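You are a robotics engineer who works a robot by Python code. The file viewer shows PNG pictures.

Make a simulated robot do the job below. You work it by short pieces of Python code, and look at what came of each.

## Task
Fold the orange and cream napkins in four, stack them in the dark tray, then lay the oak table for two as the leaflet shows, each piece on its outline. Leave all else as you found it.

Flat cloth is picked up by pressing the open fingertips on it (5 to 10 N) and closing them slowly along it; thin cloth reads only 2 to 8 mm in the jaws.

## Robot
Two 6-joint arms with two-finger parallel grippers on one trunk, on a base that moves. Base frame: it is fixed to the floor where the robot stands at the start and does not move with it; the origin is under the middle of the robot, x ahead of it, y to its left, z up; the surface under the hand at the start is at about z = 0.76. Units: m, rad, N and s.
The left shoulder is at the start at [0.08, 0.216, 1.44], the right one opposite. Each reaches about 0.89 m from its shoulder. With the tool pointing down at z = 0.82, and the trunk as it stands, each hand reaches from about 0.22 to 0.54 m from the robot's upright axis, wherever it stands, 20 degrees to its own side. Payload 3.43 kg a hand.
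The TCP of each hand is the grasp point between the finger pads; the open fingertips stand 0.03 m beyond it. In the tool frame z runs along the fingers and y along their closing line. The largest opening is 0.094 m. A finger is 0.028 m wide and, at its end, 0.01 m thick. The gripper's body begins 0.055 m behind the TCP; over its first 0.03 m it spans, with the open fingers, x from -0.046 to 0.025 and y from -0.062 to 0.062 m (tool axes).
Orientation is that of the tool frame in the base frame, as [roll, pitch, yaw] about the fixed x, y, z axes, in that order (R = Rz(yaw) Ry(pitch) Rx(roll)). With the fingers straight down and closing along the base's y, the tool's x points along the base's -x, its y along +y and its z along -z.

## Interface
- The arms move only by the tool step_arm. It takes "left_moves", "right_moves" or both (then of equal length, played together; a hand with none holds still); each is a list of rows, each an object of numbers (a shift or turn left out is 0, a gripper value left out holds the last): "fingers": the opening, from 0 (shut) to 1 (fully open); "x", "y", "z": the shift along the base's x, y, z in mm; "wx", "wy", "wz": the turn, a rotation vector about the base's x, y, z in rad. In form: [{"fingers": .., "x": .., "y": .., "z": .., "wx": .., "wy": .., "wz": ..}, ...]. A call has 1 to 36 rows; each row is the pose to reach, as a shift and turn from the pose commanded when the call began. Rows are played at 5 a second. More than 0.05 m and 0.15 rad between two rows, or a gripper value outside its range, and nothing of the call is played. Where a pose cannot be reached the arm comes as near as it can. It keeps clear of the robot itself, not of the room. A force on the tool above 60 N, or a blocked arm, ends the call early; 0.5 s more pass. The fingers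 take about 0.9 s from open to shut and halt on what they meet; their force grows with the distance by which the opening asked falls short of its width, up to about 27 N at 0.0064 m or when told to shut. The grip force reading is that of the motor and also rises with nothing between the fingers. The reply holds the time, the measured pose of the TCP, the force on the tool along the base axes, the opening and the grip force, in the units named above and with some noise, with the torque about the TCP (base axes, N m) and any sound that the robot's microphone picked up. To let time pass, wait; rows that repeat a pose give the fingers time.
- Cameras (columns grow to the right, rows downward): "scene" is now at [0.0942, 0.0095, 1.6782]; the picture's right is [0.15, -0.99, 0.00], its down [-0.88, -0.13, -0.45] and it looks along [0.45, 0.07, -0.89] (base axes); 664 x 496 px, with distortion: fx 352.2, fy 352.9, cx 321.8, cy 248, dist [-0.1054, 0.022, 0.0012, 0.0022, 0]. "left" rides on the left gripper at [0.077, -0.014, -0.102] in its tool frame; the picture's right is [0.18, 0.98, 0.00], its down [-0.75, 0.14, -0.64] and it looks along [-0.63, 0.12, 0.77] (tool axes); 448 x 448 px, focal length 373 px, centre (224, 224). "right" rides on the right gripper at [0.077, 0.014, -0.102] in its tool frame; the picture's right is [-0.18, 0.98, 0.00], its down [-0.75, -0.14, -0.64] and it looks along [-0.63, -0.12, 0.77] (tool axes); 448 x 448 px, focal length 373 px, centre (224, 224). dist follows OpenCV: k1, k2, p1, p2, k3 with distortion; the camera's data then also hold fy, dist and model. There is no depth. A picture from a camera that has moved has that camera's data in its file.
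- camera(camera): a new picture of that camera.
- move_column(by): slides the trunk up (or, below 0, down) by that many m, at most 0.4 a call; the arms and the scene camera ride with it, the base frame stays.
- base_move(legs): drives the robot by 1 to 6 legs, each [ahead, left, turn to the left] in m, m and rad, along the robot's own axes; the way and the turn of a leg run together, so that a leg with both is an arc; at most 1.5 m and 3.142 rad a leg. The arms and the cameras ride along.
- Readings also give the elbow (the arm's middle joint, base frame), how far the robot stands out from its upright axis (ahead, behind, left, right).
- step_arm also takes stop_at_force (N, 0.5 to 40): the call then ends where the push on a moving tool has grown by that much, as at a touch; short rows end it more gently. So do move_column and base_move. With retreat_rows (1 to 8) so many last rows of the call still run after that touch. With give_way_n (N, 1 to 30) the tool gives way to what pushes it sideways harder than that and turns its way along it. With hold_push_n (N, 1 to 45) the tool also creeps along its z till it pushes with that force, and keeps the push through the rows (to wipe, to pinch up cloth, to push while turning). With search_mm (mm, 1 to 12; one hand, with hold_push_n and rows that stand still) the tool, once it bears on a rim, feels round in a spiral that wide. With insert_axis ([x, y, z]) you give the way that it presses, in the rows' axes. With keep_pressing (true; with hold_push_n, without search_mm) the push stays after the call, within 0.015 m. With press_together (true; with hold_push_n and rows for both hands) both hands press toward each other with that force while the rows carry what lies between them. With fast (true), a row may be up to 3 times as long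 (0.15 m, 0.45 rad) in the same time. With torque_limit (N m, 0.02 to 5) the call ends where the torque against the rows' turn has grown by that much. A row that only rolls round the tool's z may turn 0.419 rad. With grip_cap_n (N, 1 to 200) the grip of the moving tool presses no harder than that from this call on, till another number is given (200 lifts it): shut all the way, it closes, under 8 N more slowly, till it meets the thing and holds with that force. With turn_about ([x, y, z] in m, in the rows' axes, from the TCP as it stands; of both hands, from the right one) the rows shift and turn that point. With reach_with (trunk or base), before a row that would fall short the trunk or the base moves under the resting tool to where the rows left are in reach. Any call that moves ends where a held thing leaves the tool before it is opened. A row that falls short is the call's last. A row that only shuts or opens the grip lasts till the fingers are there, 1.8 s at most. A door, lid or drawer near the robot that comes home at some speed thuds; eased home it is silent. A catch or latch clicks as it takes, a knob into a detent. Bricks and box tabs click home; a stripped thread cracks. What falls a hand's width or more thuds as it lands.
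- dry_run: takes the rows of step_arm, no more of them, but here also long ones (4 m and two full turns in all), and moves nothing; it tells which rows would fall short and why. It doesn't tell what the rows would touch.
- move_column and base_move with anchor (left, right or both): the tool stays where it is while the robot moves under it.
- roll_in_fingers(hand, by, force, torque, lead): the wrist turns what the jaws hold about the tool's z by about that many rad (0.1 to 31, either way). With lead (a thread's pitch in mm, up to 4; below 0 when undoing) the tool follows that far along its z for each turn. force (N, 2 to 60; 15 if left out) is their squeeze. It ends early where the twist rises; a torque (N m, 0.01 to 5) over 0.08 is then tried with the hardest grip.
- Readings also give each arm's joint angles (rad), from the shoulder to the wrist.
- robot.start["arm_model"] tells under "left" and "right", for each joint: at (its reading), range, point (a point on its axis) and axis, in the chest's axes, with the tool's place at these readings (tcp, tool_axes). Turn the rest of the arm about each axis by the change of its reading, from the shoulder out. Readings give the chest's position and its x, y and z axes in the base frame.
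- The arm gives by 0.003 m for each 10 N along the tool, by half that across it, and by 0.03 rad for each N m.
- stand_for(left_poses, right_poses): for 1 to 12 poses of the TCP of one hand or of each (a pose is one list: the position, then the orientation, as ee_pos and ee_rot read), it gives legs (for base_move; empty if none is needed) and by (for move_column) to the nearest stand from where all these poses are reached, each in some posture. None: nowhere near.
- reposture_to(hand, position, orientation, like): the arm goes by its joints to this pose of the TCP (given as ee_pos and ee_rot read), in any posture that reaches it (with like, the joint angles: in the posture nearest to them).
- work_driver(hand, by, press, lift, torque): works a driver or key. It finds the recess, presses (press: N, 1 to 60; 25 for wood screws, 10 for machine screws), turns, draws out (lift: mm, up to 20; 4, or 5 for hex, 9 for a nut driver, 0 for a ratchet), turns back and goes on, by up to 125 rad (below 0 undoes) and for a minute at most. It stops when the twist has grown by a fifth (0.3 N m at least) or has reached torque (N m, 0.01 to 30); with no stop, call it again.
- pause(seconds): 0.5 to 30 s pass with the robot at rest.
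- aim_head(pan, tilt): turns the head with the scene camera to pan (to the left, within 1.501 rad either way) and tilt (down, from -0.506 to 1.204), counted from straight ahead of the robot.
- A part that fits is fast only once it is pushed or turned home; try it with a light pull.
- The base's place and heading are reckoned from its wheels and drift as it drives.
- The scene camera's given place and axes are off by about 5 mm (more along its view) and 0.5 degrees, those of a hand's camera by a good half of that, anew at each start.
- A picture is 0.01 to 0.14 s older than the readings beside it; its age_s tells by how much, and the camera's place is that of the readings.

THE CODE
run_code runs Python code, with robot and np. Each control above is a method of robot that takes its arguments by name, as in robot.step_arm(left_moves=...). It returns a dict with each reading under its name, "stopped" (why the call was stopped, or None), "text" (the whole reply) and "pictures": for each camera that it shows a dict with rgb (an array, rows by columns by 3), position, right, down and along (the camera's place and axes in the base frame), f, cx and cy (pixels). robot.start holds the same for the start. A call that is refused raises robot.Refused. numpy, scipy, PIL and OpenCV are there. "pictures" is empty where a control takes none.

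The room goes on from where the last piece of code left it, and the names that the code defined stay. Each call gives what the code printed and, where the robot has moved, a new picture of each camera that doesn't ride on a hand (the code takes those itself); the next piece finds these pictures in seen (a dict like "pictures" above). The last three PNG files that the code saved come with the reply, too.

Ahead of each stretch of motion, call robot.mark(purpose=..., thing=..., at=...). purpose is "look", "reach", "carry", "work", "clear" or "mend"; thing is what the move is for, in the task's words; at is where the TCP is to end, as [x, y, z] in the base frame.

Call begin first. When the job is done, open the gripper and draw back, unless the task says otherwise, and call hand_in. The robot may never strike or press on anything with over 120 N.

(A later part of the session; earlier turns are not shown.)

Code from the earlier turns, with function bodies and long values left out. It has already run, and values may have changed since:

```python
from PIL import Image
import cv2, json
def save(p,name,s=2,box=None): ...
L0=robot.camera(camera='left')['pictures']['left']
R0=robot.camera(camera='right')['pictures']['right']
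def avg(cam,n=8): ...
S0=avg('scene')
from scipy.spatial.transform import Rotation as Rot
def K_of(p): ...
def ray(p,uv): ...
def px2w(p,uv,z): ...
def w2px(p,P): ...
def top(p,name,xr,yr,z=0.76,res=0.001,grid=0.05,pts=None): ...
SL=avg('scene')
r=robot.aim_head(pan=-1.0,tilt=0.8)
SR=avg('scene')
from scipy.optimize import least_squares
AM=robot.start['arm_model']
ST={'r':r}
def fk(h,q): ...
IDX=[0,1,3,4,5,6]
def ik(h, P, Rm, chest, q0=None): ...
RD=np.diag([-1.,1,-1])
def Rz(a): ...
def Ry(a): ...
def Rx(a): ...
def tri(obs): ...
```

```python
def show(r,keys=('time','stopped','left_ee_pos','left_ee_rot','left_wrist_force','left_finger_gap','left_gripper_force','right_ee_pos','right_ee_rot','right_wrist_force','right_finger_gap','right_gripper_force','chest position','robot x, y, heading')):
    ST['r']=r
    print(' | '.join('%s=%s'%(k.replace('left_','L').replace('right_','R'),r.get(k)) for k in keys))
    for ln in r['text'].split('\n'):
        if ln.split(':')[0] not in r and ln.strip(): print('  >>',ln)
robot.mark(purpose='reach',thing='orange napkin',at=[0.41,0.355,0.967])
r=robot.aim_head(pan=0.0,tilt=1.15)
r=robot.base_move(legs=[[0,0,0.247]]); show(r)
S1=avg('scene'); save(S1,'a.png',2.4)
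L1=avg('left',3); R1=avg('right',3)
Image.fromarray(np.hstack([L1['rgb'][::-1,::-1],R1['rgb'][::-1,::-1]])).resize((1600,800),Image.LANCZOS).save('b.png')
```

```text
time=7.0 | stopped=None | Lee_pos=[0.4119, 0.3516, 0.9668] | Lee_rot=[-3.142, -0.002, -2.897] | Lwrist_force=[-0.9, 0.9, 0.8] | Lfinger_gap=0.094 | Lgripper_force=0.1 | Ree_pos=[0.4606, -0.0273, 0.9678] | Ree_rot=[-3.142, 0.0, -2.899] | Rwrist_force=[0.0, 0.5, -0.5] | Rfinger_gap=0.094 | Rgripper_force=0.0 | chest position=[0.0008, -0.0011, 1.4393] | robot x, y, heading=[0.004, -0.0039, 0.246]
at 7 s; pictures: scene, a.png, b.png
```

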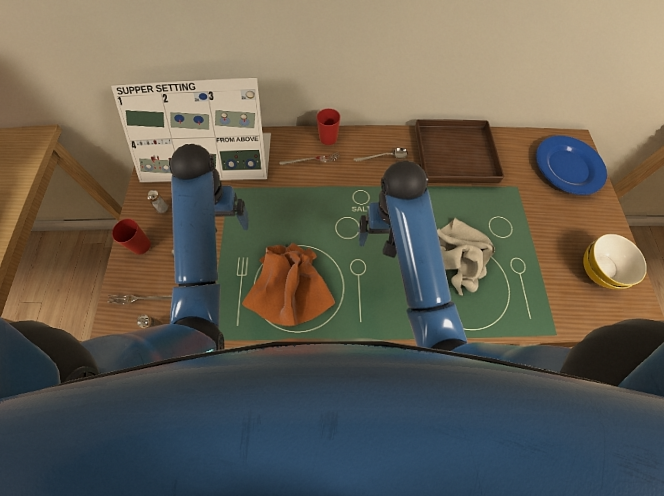

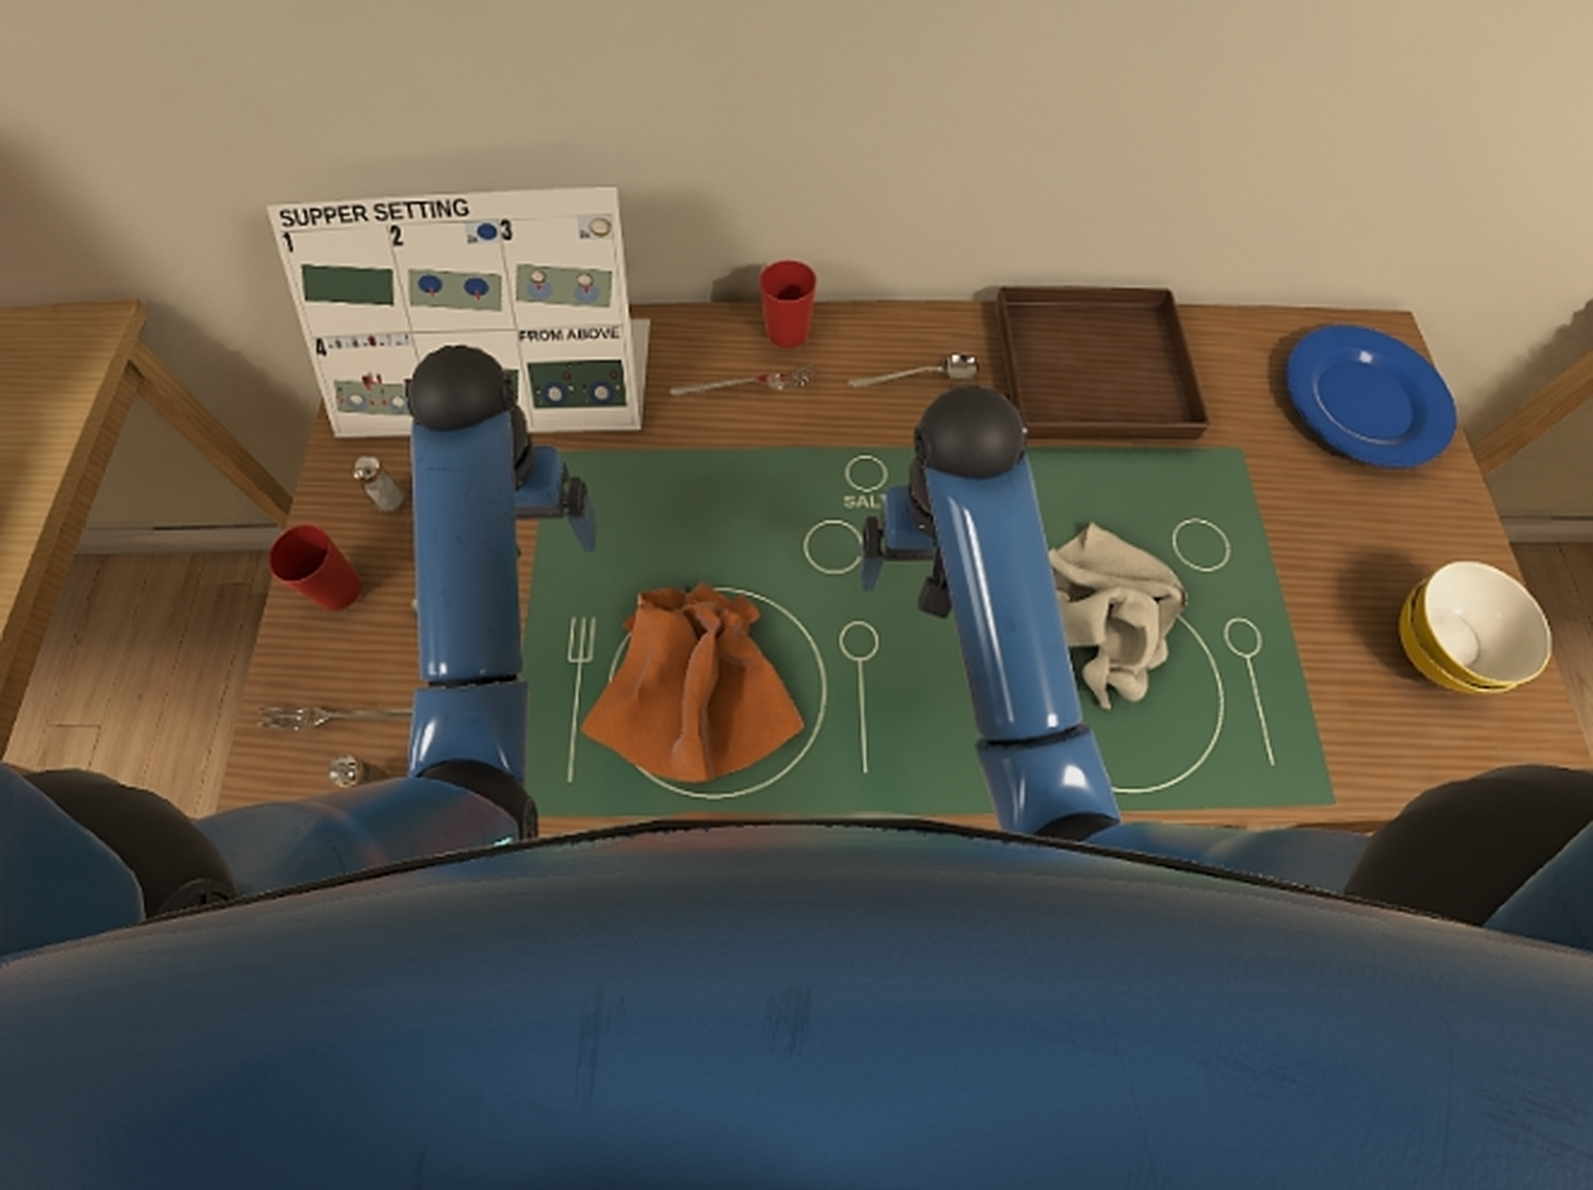

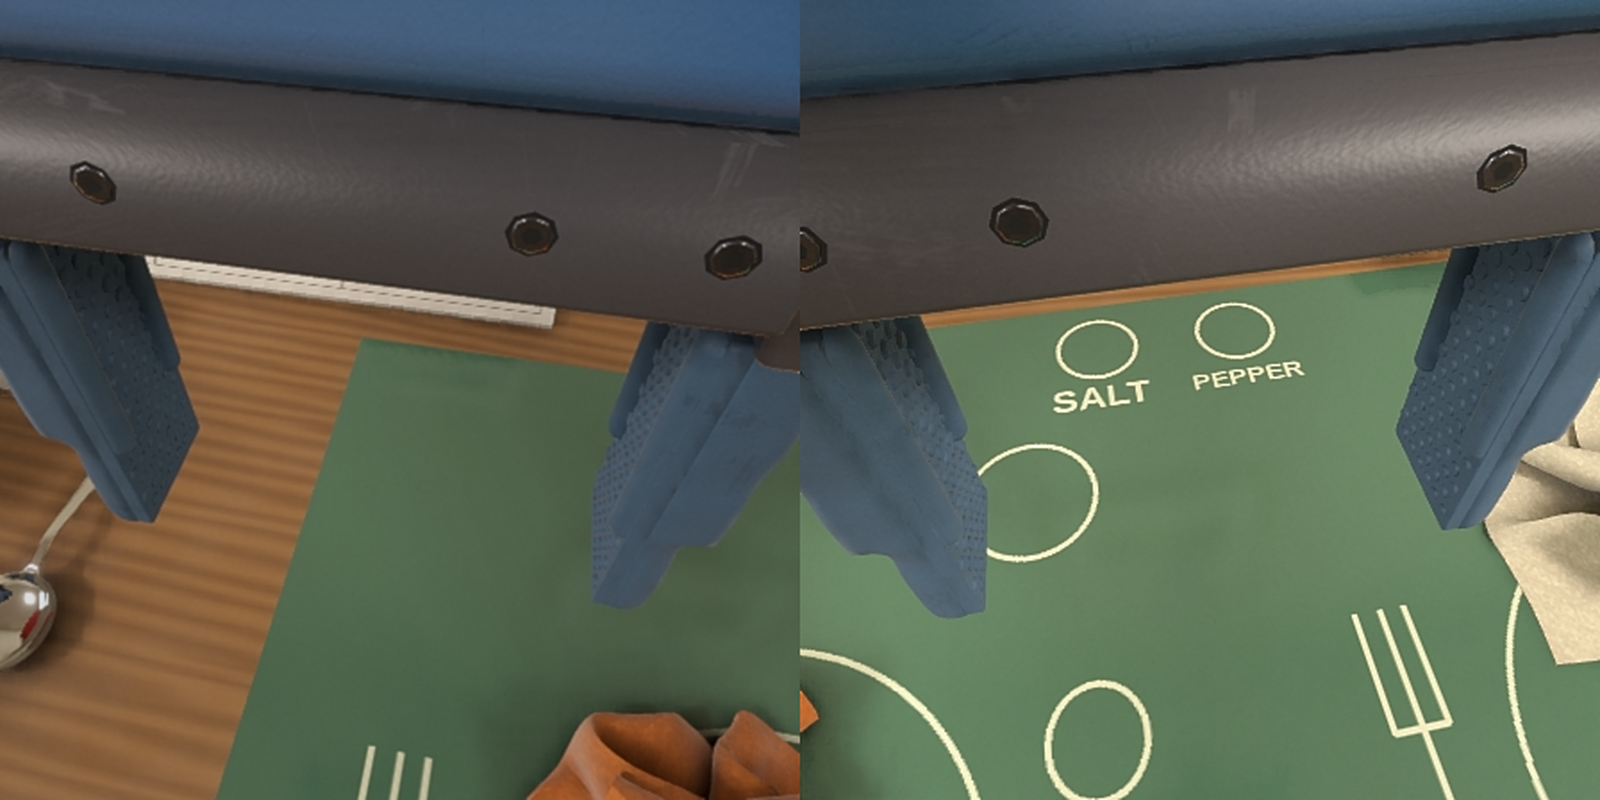

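```python
TH=0.247; RT=Rz(TH)   # work frame: square to the table
def toT(p):
    q=dict(p)
    for k in ('position','right','down','along'): q[k]=RT.T@np.array(p[k])
    return q
def cam(c,n=4): return toT(avg(c,n))
S1T,L1T,R1T=toT(S1),toT(L1),toT(R1); S0T,L0T,R0T=toT(S0),toT(L0),toT(R0)
top(S1T,'a.png',(0.2,1.05),(-1.0,0.7),res=0.001)
top(S1T,'b.png',(0.2,0.6),(-0.15,0.3),res=0.0004)
def rp(u,v): return (447-(u-800)/800*448+.5,447-v/800*448+.5)
print(tri([(S1T,(866/2.4-.5,473/2.4-.5)),(R1T,rp(1097,349))]))
print(tri([(S1T,(859/2.4-.5,640/2.4-.5)),(R1T,rp(1098,740))]))
print(tri([(S0T,(215+908/6-.5,110+601/6-.5)),(R1T,rp(1235,331))]))
print(S1T['position'],R1T['position'])
```

```text
(array([ 0.66995496, -0.11785488,  0.76352264]), [array([-0.8,  0.4]), array([-1.8,  1.5])])
(array([ 0.43200821, -0.09786968,  0.7956301 ]), [array([0.1, 0.2]), array([0.8, 0.9])])
(array([ 0.67877187, -0.20958057,  0.75217726]), [array([-0.2,  0. ]), array([-0.4,  0.1])])
[ 0.0917478  -0.00178619  1.6753    ] [ 0.36289871 -0.1239904   1.0704    ]
at 7 s; pictures: a.png, b.png
```

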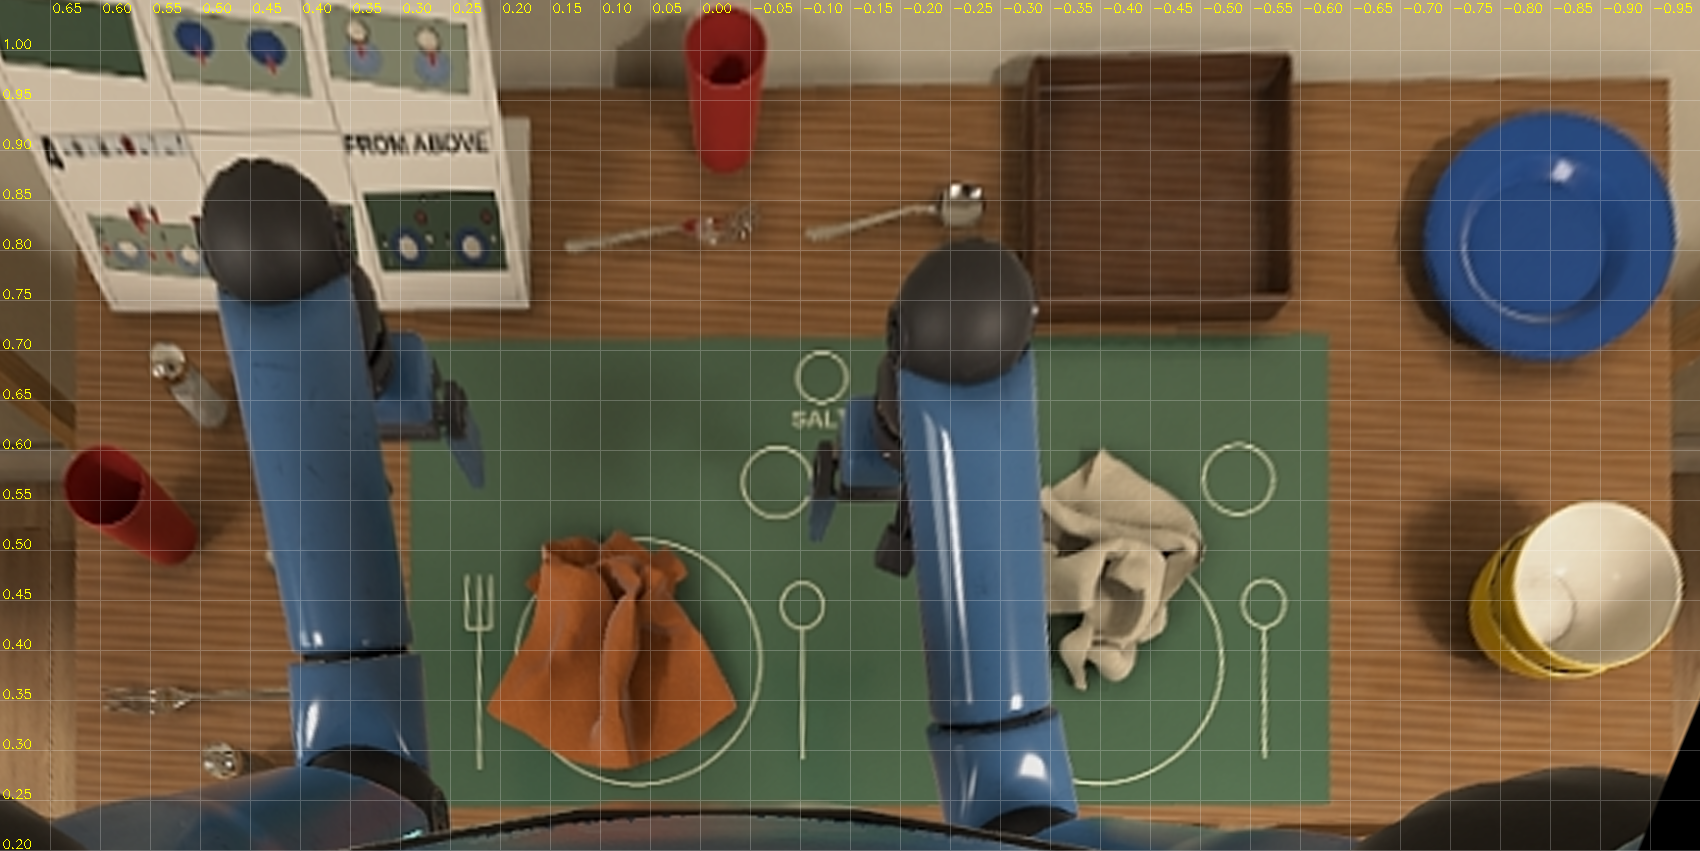

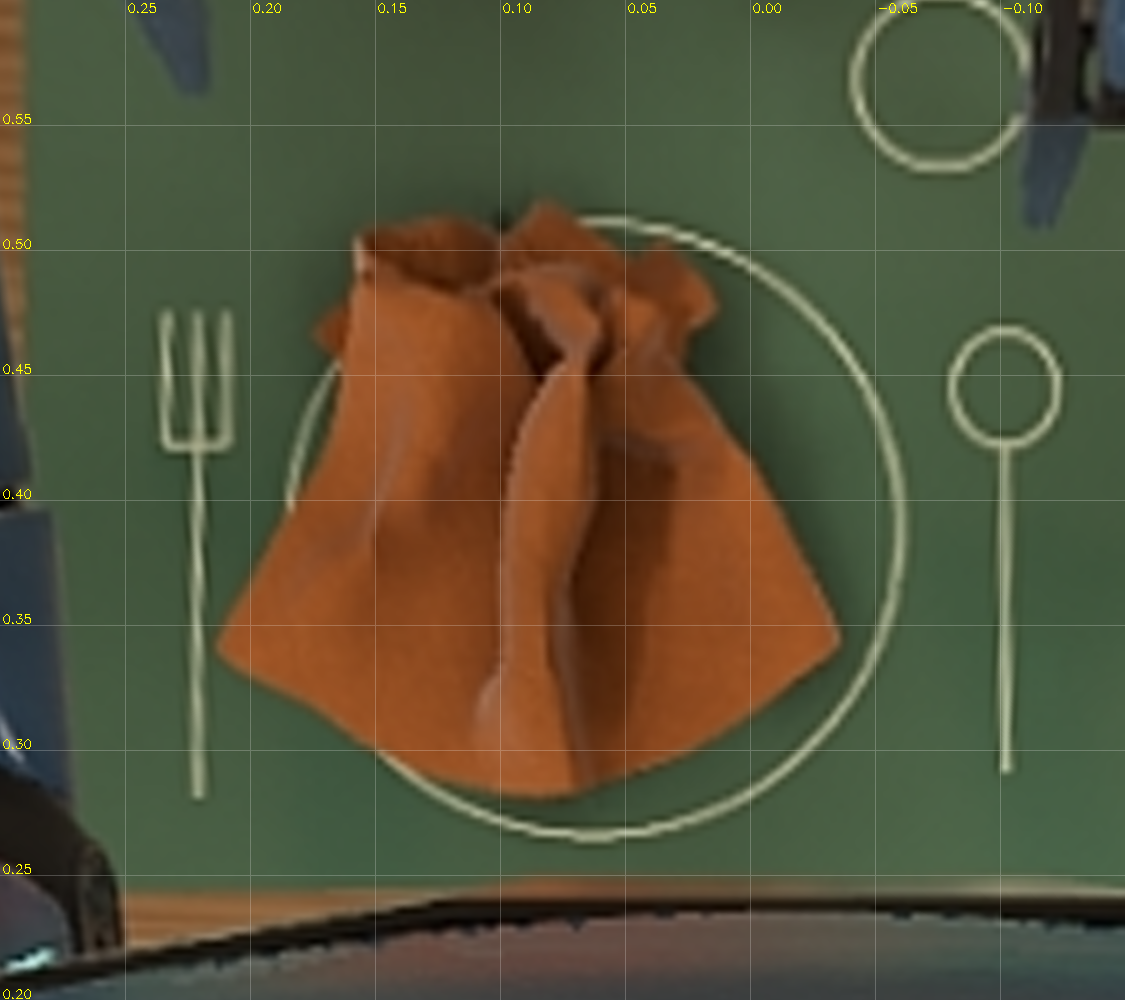

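```python
from scipy.spatial.transform import Slerp
from scipy.interpolate import PchipInterpolator
FING={'left':1.0,'right':1.0}
def pose(h):
    r=ST['r']; return RT.T@np.array(r[h+'_ee_pos']), RT.T@Rot.from_euler('xyz',r[h+'_ee_rot']).as_matrix()
def chest():
    r=ST['r']; c=RT.T@np.array(r['chest position']); ax=np.array(r['chest axes'])
    return (c[0],c[1],c[2],r['robot x, y, heading'][2]-TH)
def st(r,hands=('left','right')):
    ST['r']=r
    print('t=%.1f stopped=%s chest=%s'%(r['time'],r['stopped'],np.round(chest(),3).tolist()))
    for h in hands:
        p,Rm=pose(h)
        print('  %s p=%s z=%s y=%s F=%s M=%s gap=%.4f grip=%.1f elbowz=%.2f'%(h[0].upper(),np.round(p,4).tolist(),np.round(Rm[:,2],3).tolist(),np.round(Rm[:,1],3).tolist(),np.round(RT.T@np.array(r[h+'_wrist_force']),1).tolist(),np.round(RT.T@np.array(r[h+'_moment']),2).tolist(),r[h+'_finger_gap'],r[h+'_gripper_force'],r[h+'_elbow'][2]))
    for ln in r['text'].split('\n'):
        if ln.split(':')[0] not in r and ln.strip(): print('  >>',ln)
def D(a): return np.deg2rad(a)
def ori(yaw=0,tilt=0,az=0):
    # fingers down, turned by yaw, then leaned by tilt so that they point toward azimuth az (deg, table axes)
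    return Rz(D(az))@Ry(-D(tilt))@Rz(-D(az))@Rz(D(yaw))@RD
def plan(wps,v=0.04,w=0.13,n=None,ease=True,start=None):
    # wps: {hand:[(pos,R|None,fingers|None),...]} same count per hand -> per-row absolute poses
    seq={}
    for h,l in wps.items():
        p,Rm=pose(h) if start is None else start[h][:2]; s=[(p,Rm,FING[h])]
        for wp in l:
            wp=list(wp)+[None]*(3-len(wp))
            s.append((s[-1][0] if wp[0] is None else np.array(wp[0],float),s[-1][1] if wp[1] is None else wp[1],s[-1][2] if wp[2] is None else wp[2]))
        seq[h]=s
    m=len(s); dur=[]
    for i in range(1,m):
        dur.append(max(max(np.linalg.norm(s[i][0]-s[i-1][0])/v,Rot.from_matrix(s[i][1]@s[i-1][1].T).magnitude()/w,0.3) for s in seq.values()))
    T=np.r_[0,np.cumsum(dur)]; N=n or int(np.ceil(T[-1]+(1 if ease else 0)))
    while True:
        x=np.arange(1,N+1)/N
        if ease and N>=4:
            a=min(0.3,1.5/N); f=lambda x: np.where(x<a,x*x/(2*a),np.where(x>1-a,1-a-(1-x)**2/(2*a),x-a/2))/(1-a); x=f(x)
        t=np.clip(x*T[-1],0,T[-1]); out={}; ok=True
        for h,s in seq.items():
            P=PchipInterpolator(T,np.array([q[0] for q in s]))(t) if m>2 else s[0][0]+np.outer(t/T[-1],s[1][0]-s[0][0])
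            Rs=Slerp(T,Rot.from_matrix([q[1] for q in s]))(t).as_matrix(); F=np.interp(t,T,[q[2] for q in s])
            out[h]=list(zip(P,Rs,F)); pp=[s[0]]+out[h]
            for a_,b_ in zip(pp,pp[1:]):
                if np.linalg.norm(a_[0]-b_[0])>0.049 or Rot.from_matrix(a_[1]@b_[1].T).magnitude()>0.148: ok=False
        if ok: return out
        N+=1
def rows_of(h,l,ref=None):
    p0,R0=ref or pose(h); rows=[]
    for p,Rm,f in l:
        d=RT@(p-p0)*1000; w=RT@Rot.from_matrix(Rm@R0.T).as_rotvec()
        rows.append(dict(x=float(d[0]),y=float(d[1]),z=float(d[2]),wx=float(w[0]),wy=float(w[1]),wz=float(w[2]),fingers=float(np.clip(f,0,1))))
    return rows
def check(pl,ch=None):
    for h,l in pl.items():
        q=np.array(ST['r'][h+'_joint angles']); worst=0; ez=9; jump=0; bad=[]
        for i,(p,Rm,f) in enumerate(l):
            q2,e,el=ik(h,p,Rm,ch or chest(),q); jump=max(jump,np.abs(q2-q).max()); q=q2; worst=max(worst,e); ez=min(ez,el[2])
            if e>0.001: bad.append(i)
        print('check',h,'rows',len(l),'worst %.4f'%worst,'bad',bad,'min elbow z %.2f'%ez,'max joint step %.2f'%jump,'q_end',np.round(q,2).tolist())
def dry(pl):
    r=robot.dry_run(**{h+'_moves':rows_of(h,l[:36]) for h,l in pl.items()}); print(r['text'])
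def play(pl,quiet=False,**kw):
    N=len(next(iter(pl.values()))); ref={h:pose(h) for h in pl}
    for i in range(0,N,36):
        r=robot.step_arm(**{h+'_moves':rows_of(h,l[i:i+36],ref[h]) for h,l in pl.items()},**kw)
        for h,l in pl.items(): FING[h]=float(l[i:i+36][-1][2]); ref[h]=l[i:i+36][-1][:2]
        ST['r']=r
        if r['stopped']: break
    if not quiet: st(r,tuple(pl))
    return r
def go(L=None,R=None,v=0.04,w=0.13,n=None,ease=True,hold=0,**kw):
    wps={h:l for h,l in (('left',L),('right',R)) if l}
    pl=plan(wps,v,w,n,ease)
    for h in pl: pl[h]=pl[h]+[pl[h][-1]]*hold
    return play(pl,**kw)
def mark(purpose,thing,at): robot.mark(purpose=purpose,thing=thing,at=[float(x) for x in RT@np.array(at,float)])
def fg(gap): return gap/0.094
def hands(name,s=2,rot=True):
    a,b=cam('left',3),cam('right',3)
    Image.fromarray(np.hstack([a['rgb'],b['rgb']])).resize((int(896*s),int(448*s)),Image.LANCZOS).save(name); return a,b
def unit(a): return np.array([np.cos(D(a)),np.sin(D(a)),0])
cL=np.array([0.341,0.213,0.76]); cR=np.array([0.345,-0.036,0.76])
gL=cL+0.014*unit(-31)+0.017*unit(-121); gR=cR+0.014*unit(30)+0.017*unit(120)
print(gL,gR)
pl=plan({'left':[(gL+[0,0,0.115],ori(-61.0),fg(0.06)),(gL+[0,0,0.085],ori(-121),fg(0.052))],'right':[(gR+[0,0,0.115],ori(60),fg(0.06)),(gR+[0,0,0.085],ori(120),fg(0.052))]})
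pl=plan({'left':[(gL+[0,0,0.09],ori(-121),fg(0.052))],'right':[(gR+[0,0,0.09],ori(120),fg(0.052))]})
check(pl); dry(pl)
```

```text
[0.34424469 0.19121762 0.76      ] [ 0.34862436 -0.01427757  0.76      ]
check left rows 18 worst 0.0000 bad [] min elbow z 1.08 max joint step 0.12 q_end [-0.09, -0.25, 0.0, 1.86, 0.0, -1.61, -2.02]
check right rows 18 worst 0.0000 bad [] min elbow z 1.08 max joint step 0.10 q_end [-0.65, -0.05, 0.0, 1.68, 0.0, -1.62, -1.45]
every row is in reach
at 7 s; pictures: scene
```

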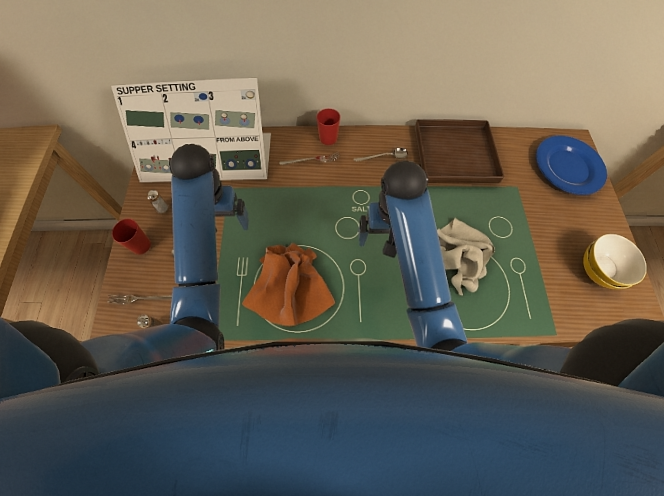

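```python
mark('reach','orange napkin, near corners',gL+[0,0,0.03])
r=play(pl)
La,Ra=hands('a.png')
a=top(La,None,(0.26,0.44),(0.12,0.28),res=0.00025,grid=0.02,pts=[cL,gL]); b=top(Ra,None,(0.26,0.44),(-0.10,0.06),res=0.00025,grid=0.02,pts=[cR,gR])
Image.fromarray(np.hstack([a,b])).save('b.png')
```

```text
t=11.0 stopped=None chest=[0.0, -0.0, 1.439, -0.001]
  L p=[0.344, 0.1915, 0.8503] z=[-0.004, 0.0, -1.0] y=[0.856, -0.517, -0.004] F=[1.2, 0.7, 2.0] M=[-0.13, 0.25, 0.05] gap=0.0520 grip=0.0 elbowz=1.08
  R p=[0.3487, -0.0138, 0.8504] z=[-0.0, -0.003, -1.0] y=[-0.866, -0.499, 0.002] F=[0.6, -0.1, -0.5] M=[0.01, 0.05, 0.15] gap=0.0520 grip=0.0 elbowz=1.08
at 11 s; pictures: scene, a.png, b.png
```

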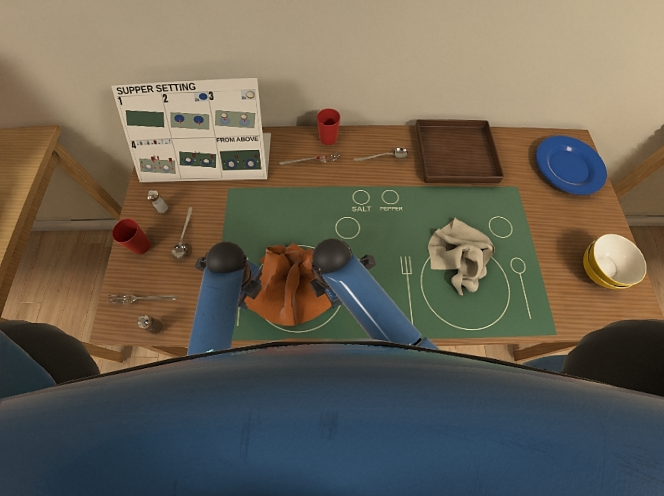

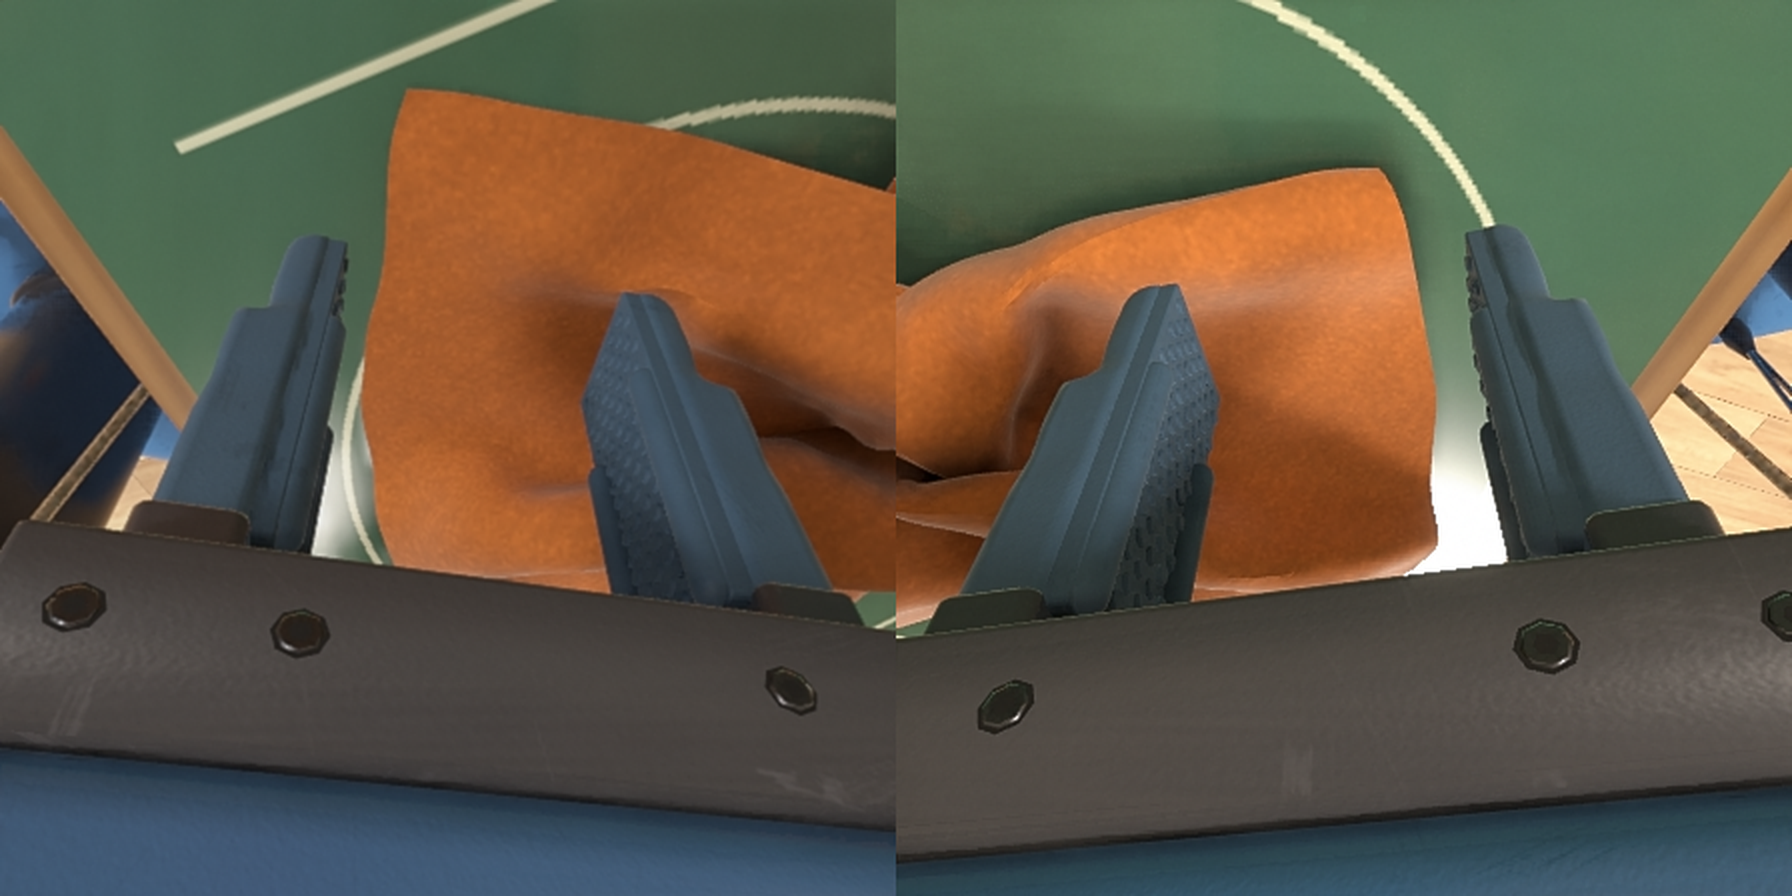

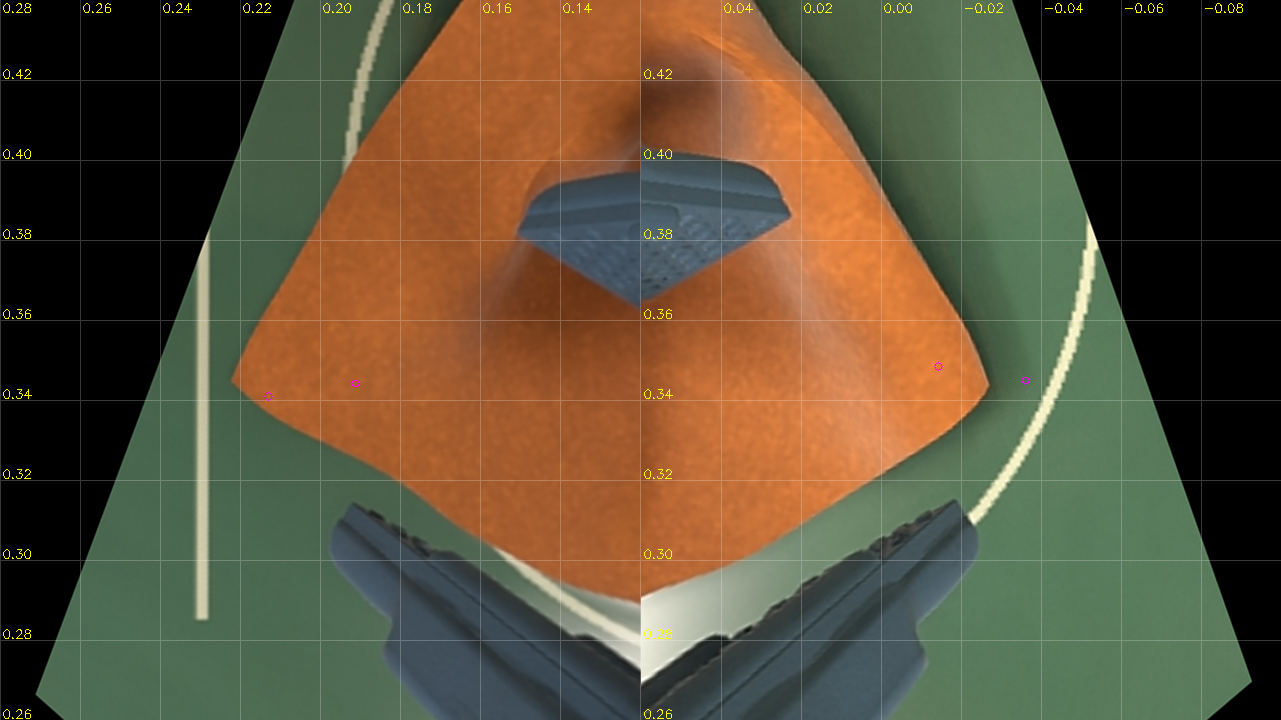

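```python
S2T=cam('scene',10)
cL=np.array([0.345,0.222,0.76]); cR=np.array([0.344,-0.027,0.76])
gL=cL+0.014*unit(-31)+0.017*unit(-121); gR=cR+0.014*unit(30)+0.017*unit(120)
r=go(L=[(gL+[0,0,0.041],)],R=[(gR+[0,0,0.041],)],v=0.02)
pl={h:[(*pose(h),FING[h])]*8 for h in ('left','right')}
r=play(pl,hold_push_n=6)
La,Ra=hands('a.png')
```

```text
t=12.2 stopped=None chest=[0.0, -0.0, 1.439, -0.001]
  L p=[0.3481, 0.2007, 0.8005] z=[-0.004, 0.0, -1.0] y=[0.857, -0.516, -0.004] F=[-0.3, 0.7, 3.3] M=[-0.39, -0.0, 0.13] gap=0.0520 grip=0.0 elbowz=1.08
  R p=[0.3473, -0.0048, 0.8007] z=[-0.0, -0.003, -1.0] y=[-0.867, -0.498, 0.002] F=[0.9, -0.4, 0.4] M=[0.09, 0.17, 0.14] gap=0.0520 grip=0.1 elbowz=1.08
t=14.3 stopped=None chest=[-0.0, 0.0, 1.439, -0.001]
  L p=[0.3477, 0.2007, 0.7968] z=[-0.002, -0.001, -1.0] y=[0.857, -0.516, -0.002] F=[0.0, 0.4, 3.7] M=[-0.36, 0.04, 0.19] gap=0.0520 grip=0.1 elbowz=1.08
  R p=[0.3475, -0.0047, 0.7918] z=[0.004, 0.0, -1.0] y=[-0.867, -0.498, -0.004] F=[0.5, -0.3, 5.2] M=[0.13, 0.08, 0.25] gap=0.0520 grip=0.0 elbowz=1.08
at 14 s; pictures: scene, a.png
```

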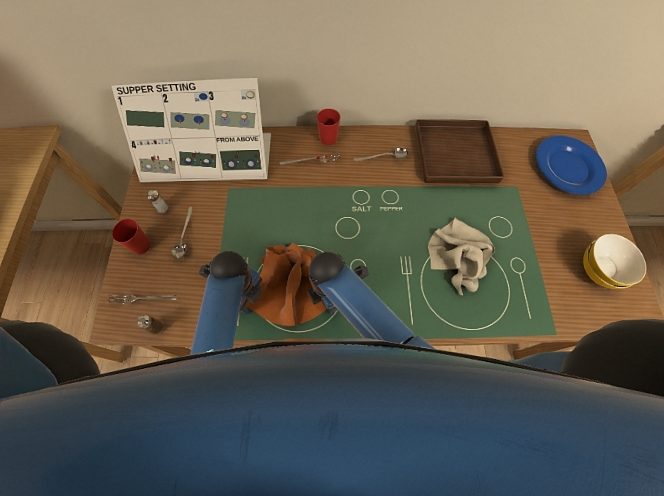

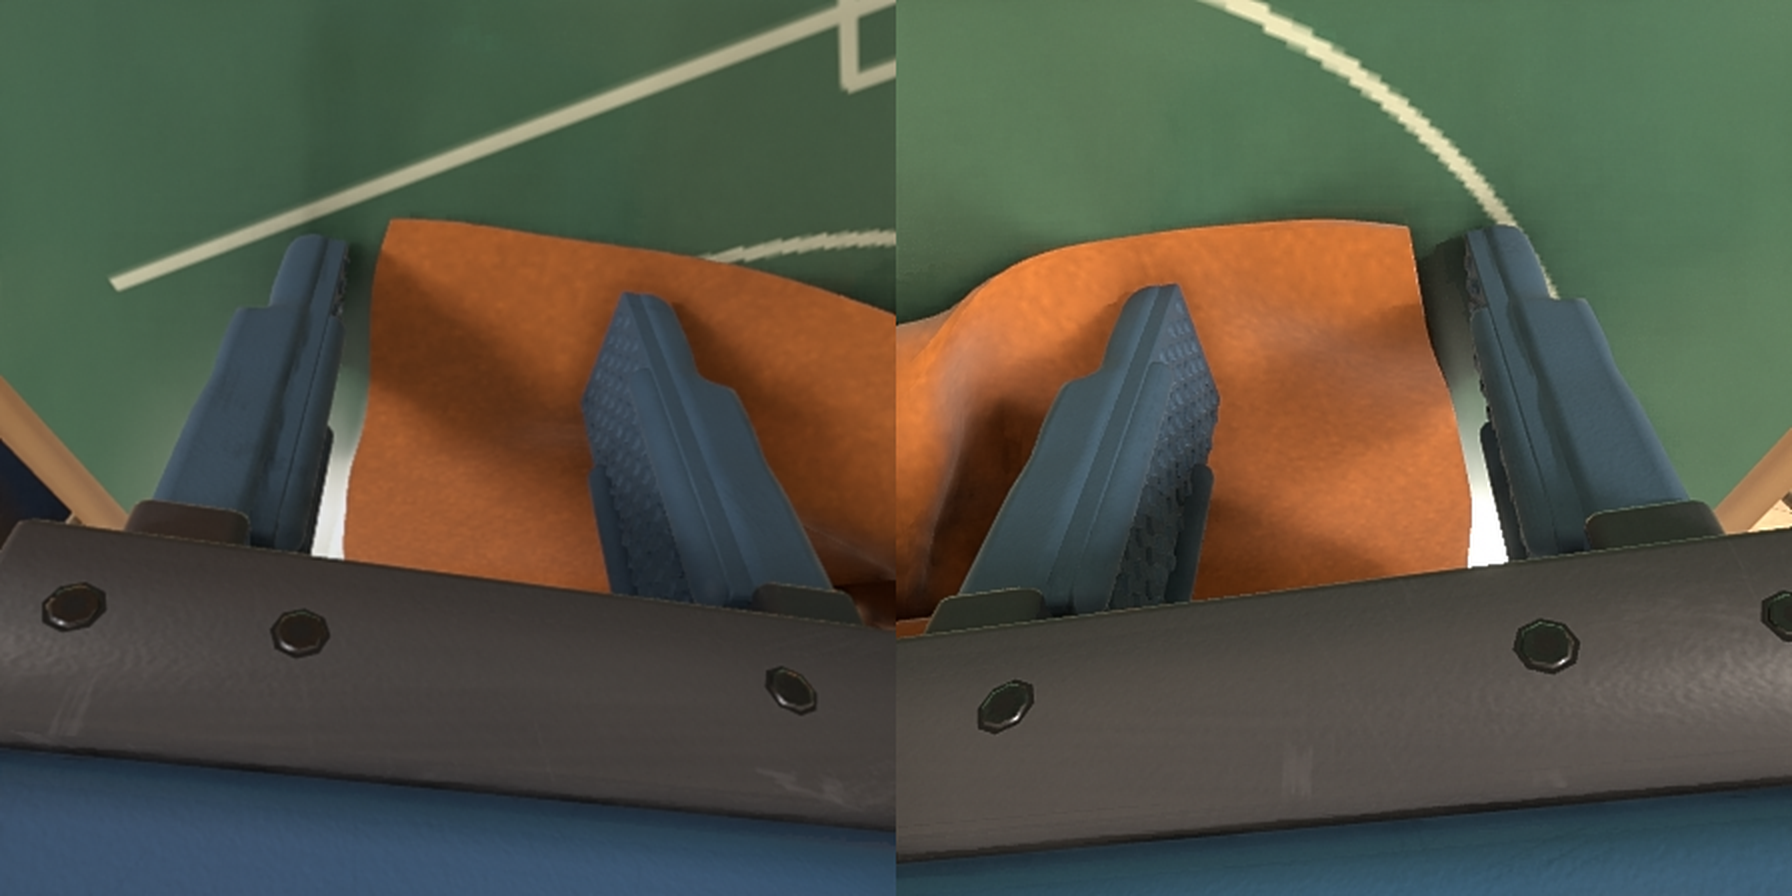

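```python
mark('work','orange napkin, pinch the corners',gL+[0,0,0.03])
pl={}
for h in ('left','right'):
    p,Rm=pose(h); p=p.copy(); p[2]=0.792
    pl[h]=[(p,Rm,FING[h])]*4+[(p,Rm,f) for f in np.linspace(FING[h],0,10)[1:]]+[(p,Rm,0)]*2
r=play(pl,hold_push_n=8)
La,Ra=hands('a.png')
```

```text
t=24.6 stopped=None chest=[-0.001, -0.0, 1.439, -0.001]
  L p=[0.3487, 0.2004, 0.7913] z=[-0.001, -0.004, -1.0] y=[0.857, -0.516, 0.002] F=[-0.9, 0.1, 8.5] M=[-0.17, -0.08, 0.02] gap=0.0099 grip=25.6 elbowz=1.08
  R p=[0.3474, -0.0045, 0.7918] z=[0.005, -0.001, -1.0] y=[-0.867, -0.498, -0.004] F=[1.1, 0.4, 7.7] M=[0.07, -0.06, 0.02] gap=0.0047 grip=4.1 elbowz=1.08
at 25 s; pictures: scene, a.png
```

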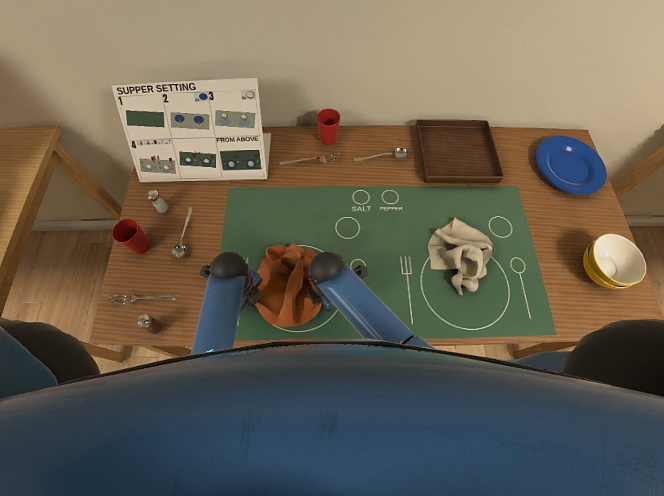

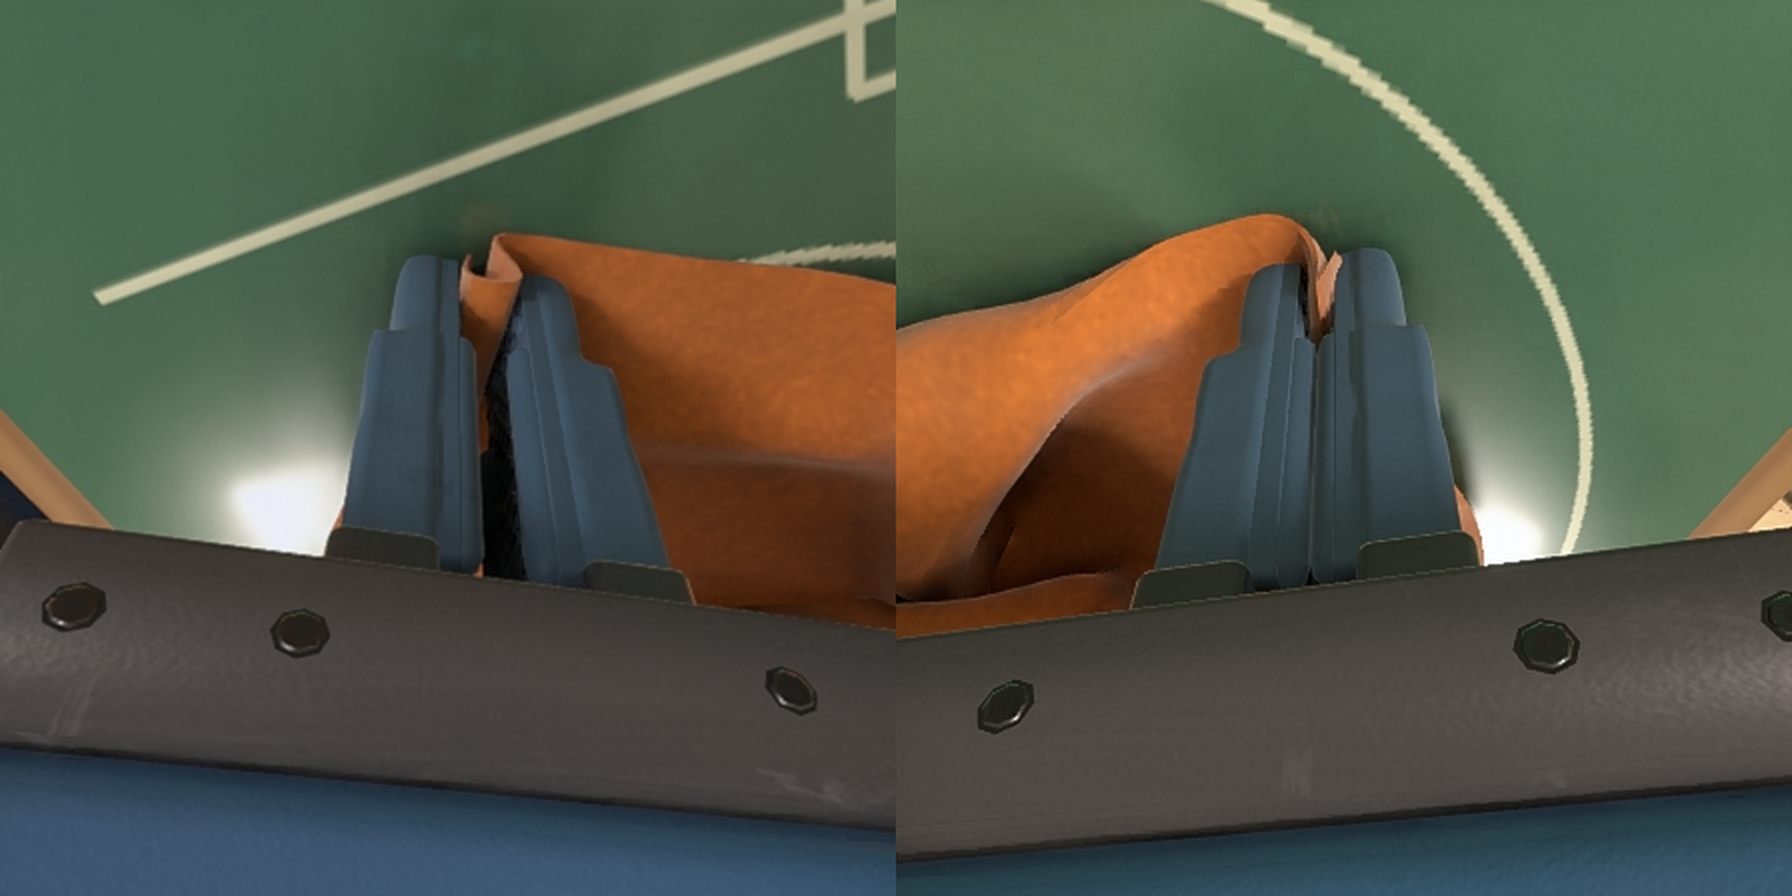

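```python
for z in (1.0,1.05,1.12):
  for u in (0.33,0.4,0.5):
    out=[]
    for tilt in (0,10,20,30,40,50):
        e=[ik(h,[u,v,z],ori(yw,tilt),chest(),ST['r'][h+'_joint angles'])[1] for h,v,yw in (('left',0.17,-90),('right',-0.08,90))]
        if max(e)<5e-4: out.append(tilt)
    print(z,u,out)
pl=plan({'left':[([0.37,0.195,0.90],ori(-105,0),0),([0.42,0.175,1.11],ori(-90,30),0)],'right':[([0.37,-0.025,0.90],ori(105,0),0),([0.42,-0.065,1.11],ori(90,30),0)]},v=0.03)
check(pl); dry(pl)
```

```text
1.0 0.33 [10, 20, 30, 40, 50]
1.0 0.4 [10, 20, 30, 40, 50]
1.0 0.5 [10, 20, 30, 40, 50]
1.05 0.33 [20, 50]
1.05 0.4 [20, 30, 40, 50]
1.05 0.5 [20, 30, 40, 50]
1.12 0.33 []
1.12 0.4 []
1.12 0.5 [30, 40, 50]
check left rows 13 worst 0.0000 bad [] min elbow z 1.08 max joint step 0.09 q_end [-0.17, -0.09, 0.0, 2.51, -0.09, -1.89, -1.45]
check right rows 13 worst 0.0000 bad [] min elbow z 1.08 max joint step 0.10 q_end [-0.56, 0.01, 0.0, 2.39, -0.29, -1.94, -1.18]
every row is in reach
at 25 s; pictures: scene
```

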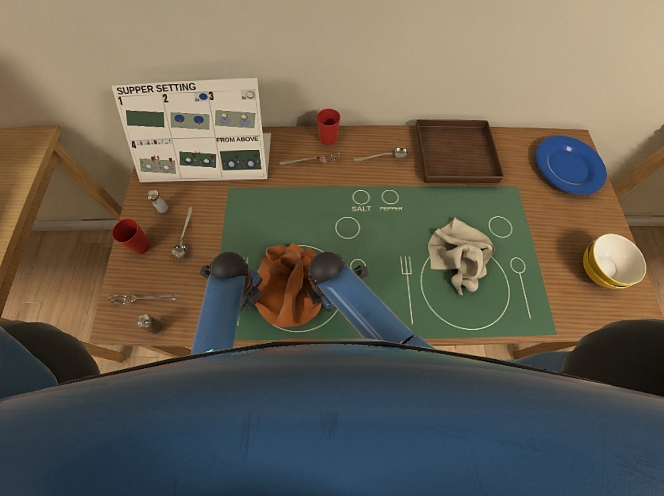

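```python
mark('work','orange napkin, lift to hang open',[0.42,0.175,1.11])
pl=plan({'left':[([0.37,0.195,0.90],ori(-105,0),0),([0.42,0.175,1.11],ori(-90,30),0)],'right':[([0.37,-0.025,0.90],ori(105,0),0),([0.42,-0.065,1.11],ori(90,30),0)]},v=0.025)
r=play(pl)
La,Ra=hands('a.png'); Sa=cam('scene'); save(Sa,'b.png',4,(160,130,460,360))
```

```text
t=28.2 stopped=None chest=[0.0, 0.0, 1.439, -0.001]
  L p=[0.4196, 0.1754, 1.1074] z=[0.5, -0.001, -0.866] y=[0.866, 0.003, 0.5] F=[-1.4, -0.6, 0.0] M=[-0.04, -0.11, -0.02] gap=0.0096 grip=24.6 elbowz=1.07
  R p=[0.4199, -0.0658, 1.1063] z=[0.494, 0.001, -0.87] y=[-0.87, -0.002, -0.494] F=[1.3, 2.7, -2.5] M=[-0.28, 0.26, -0.03] gap=0.0025 grip=27.1 elbowz=1.08
at 30 s; pictures: scene, a.png, b.png
```

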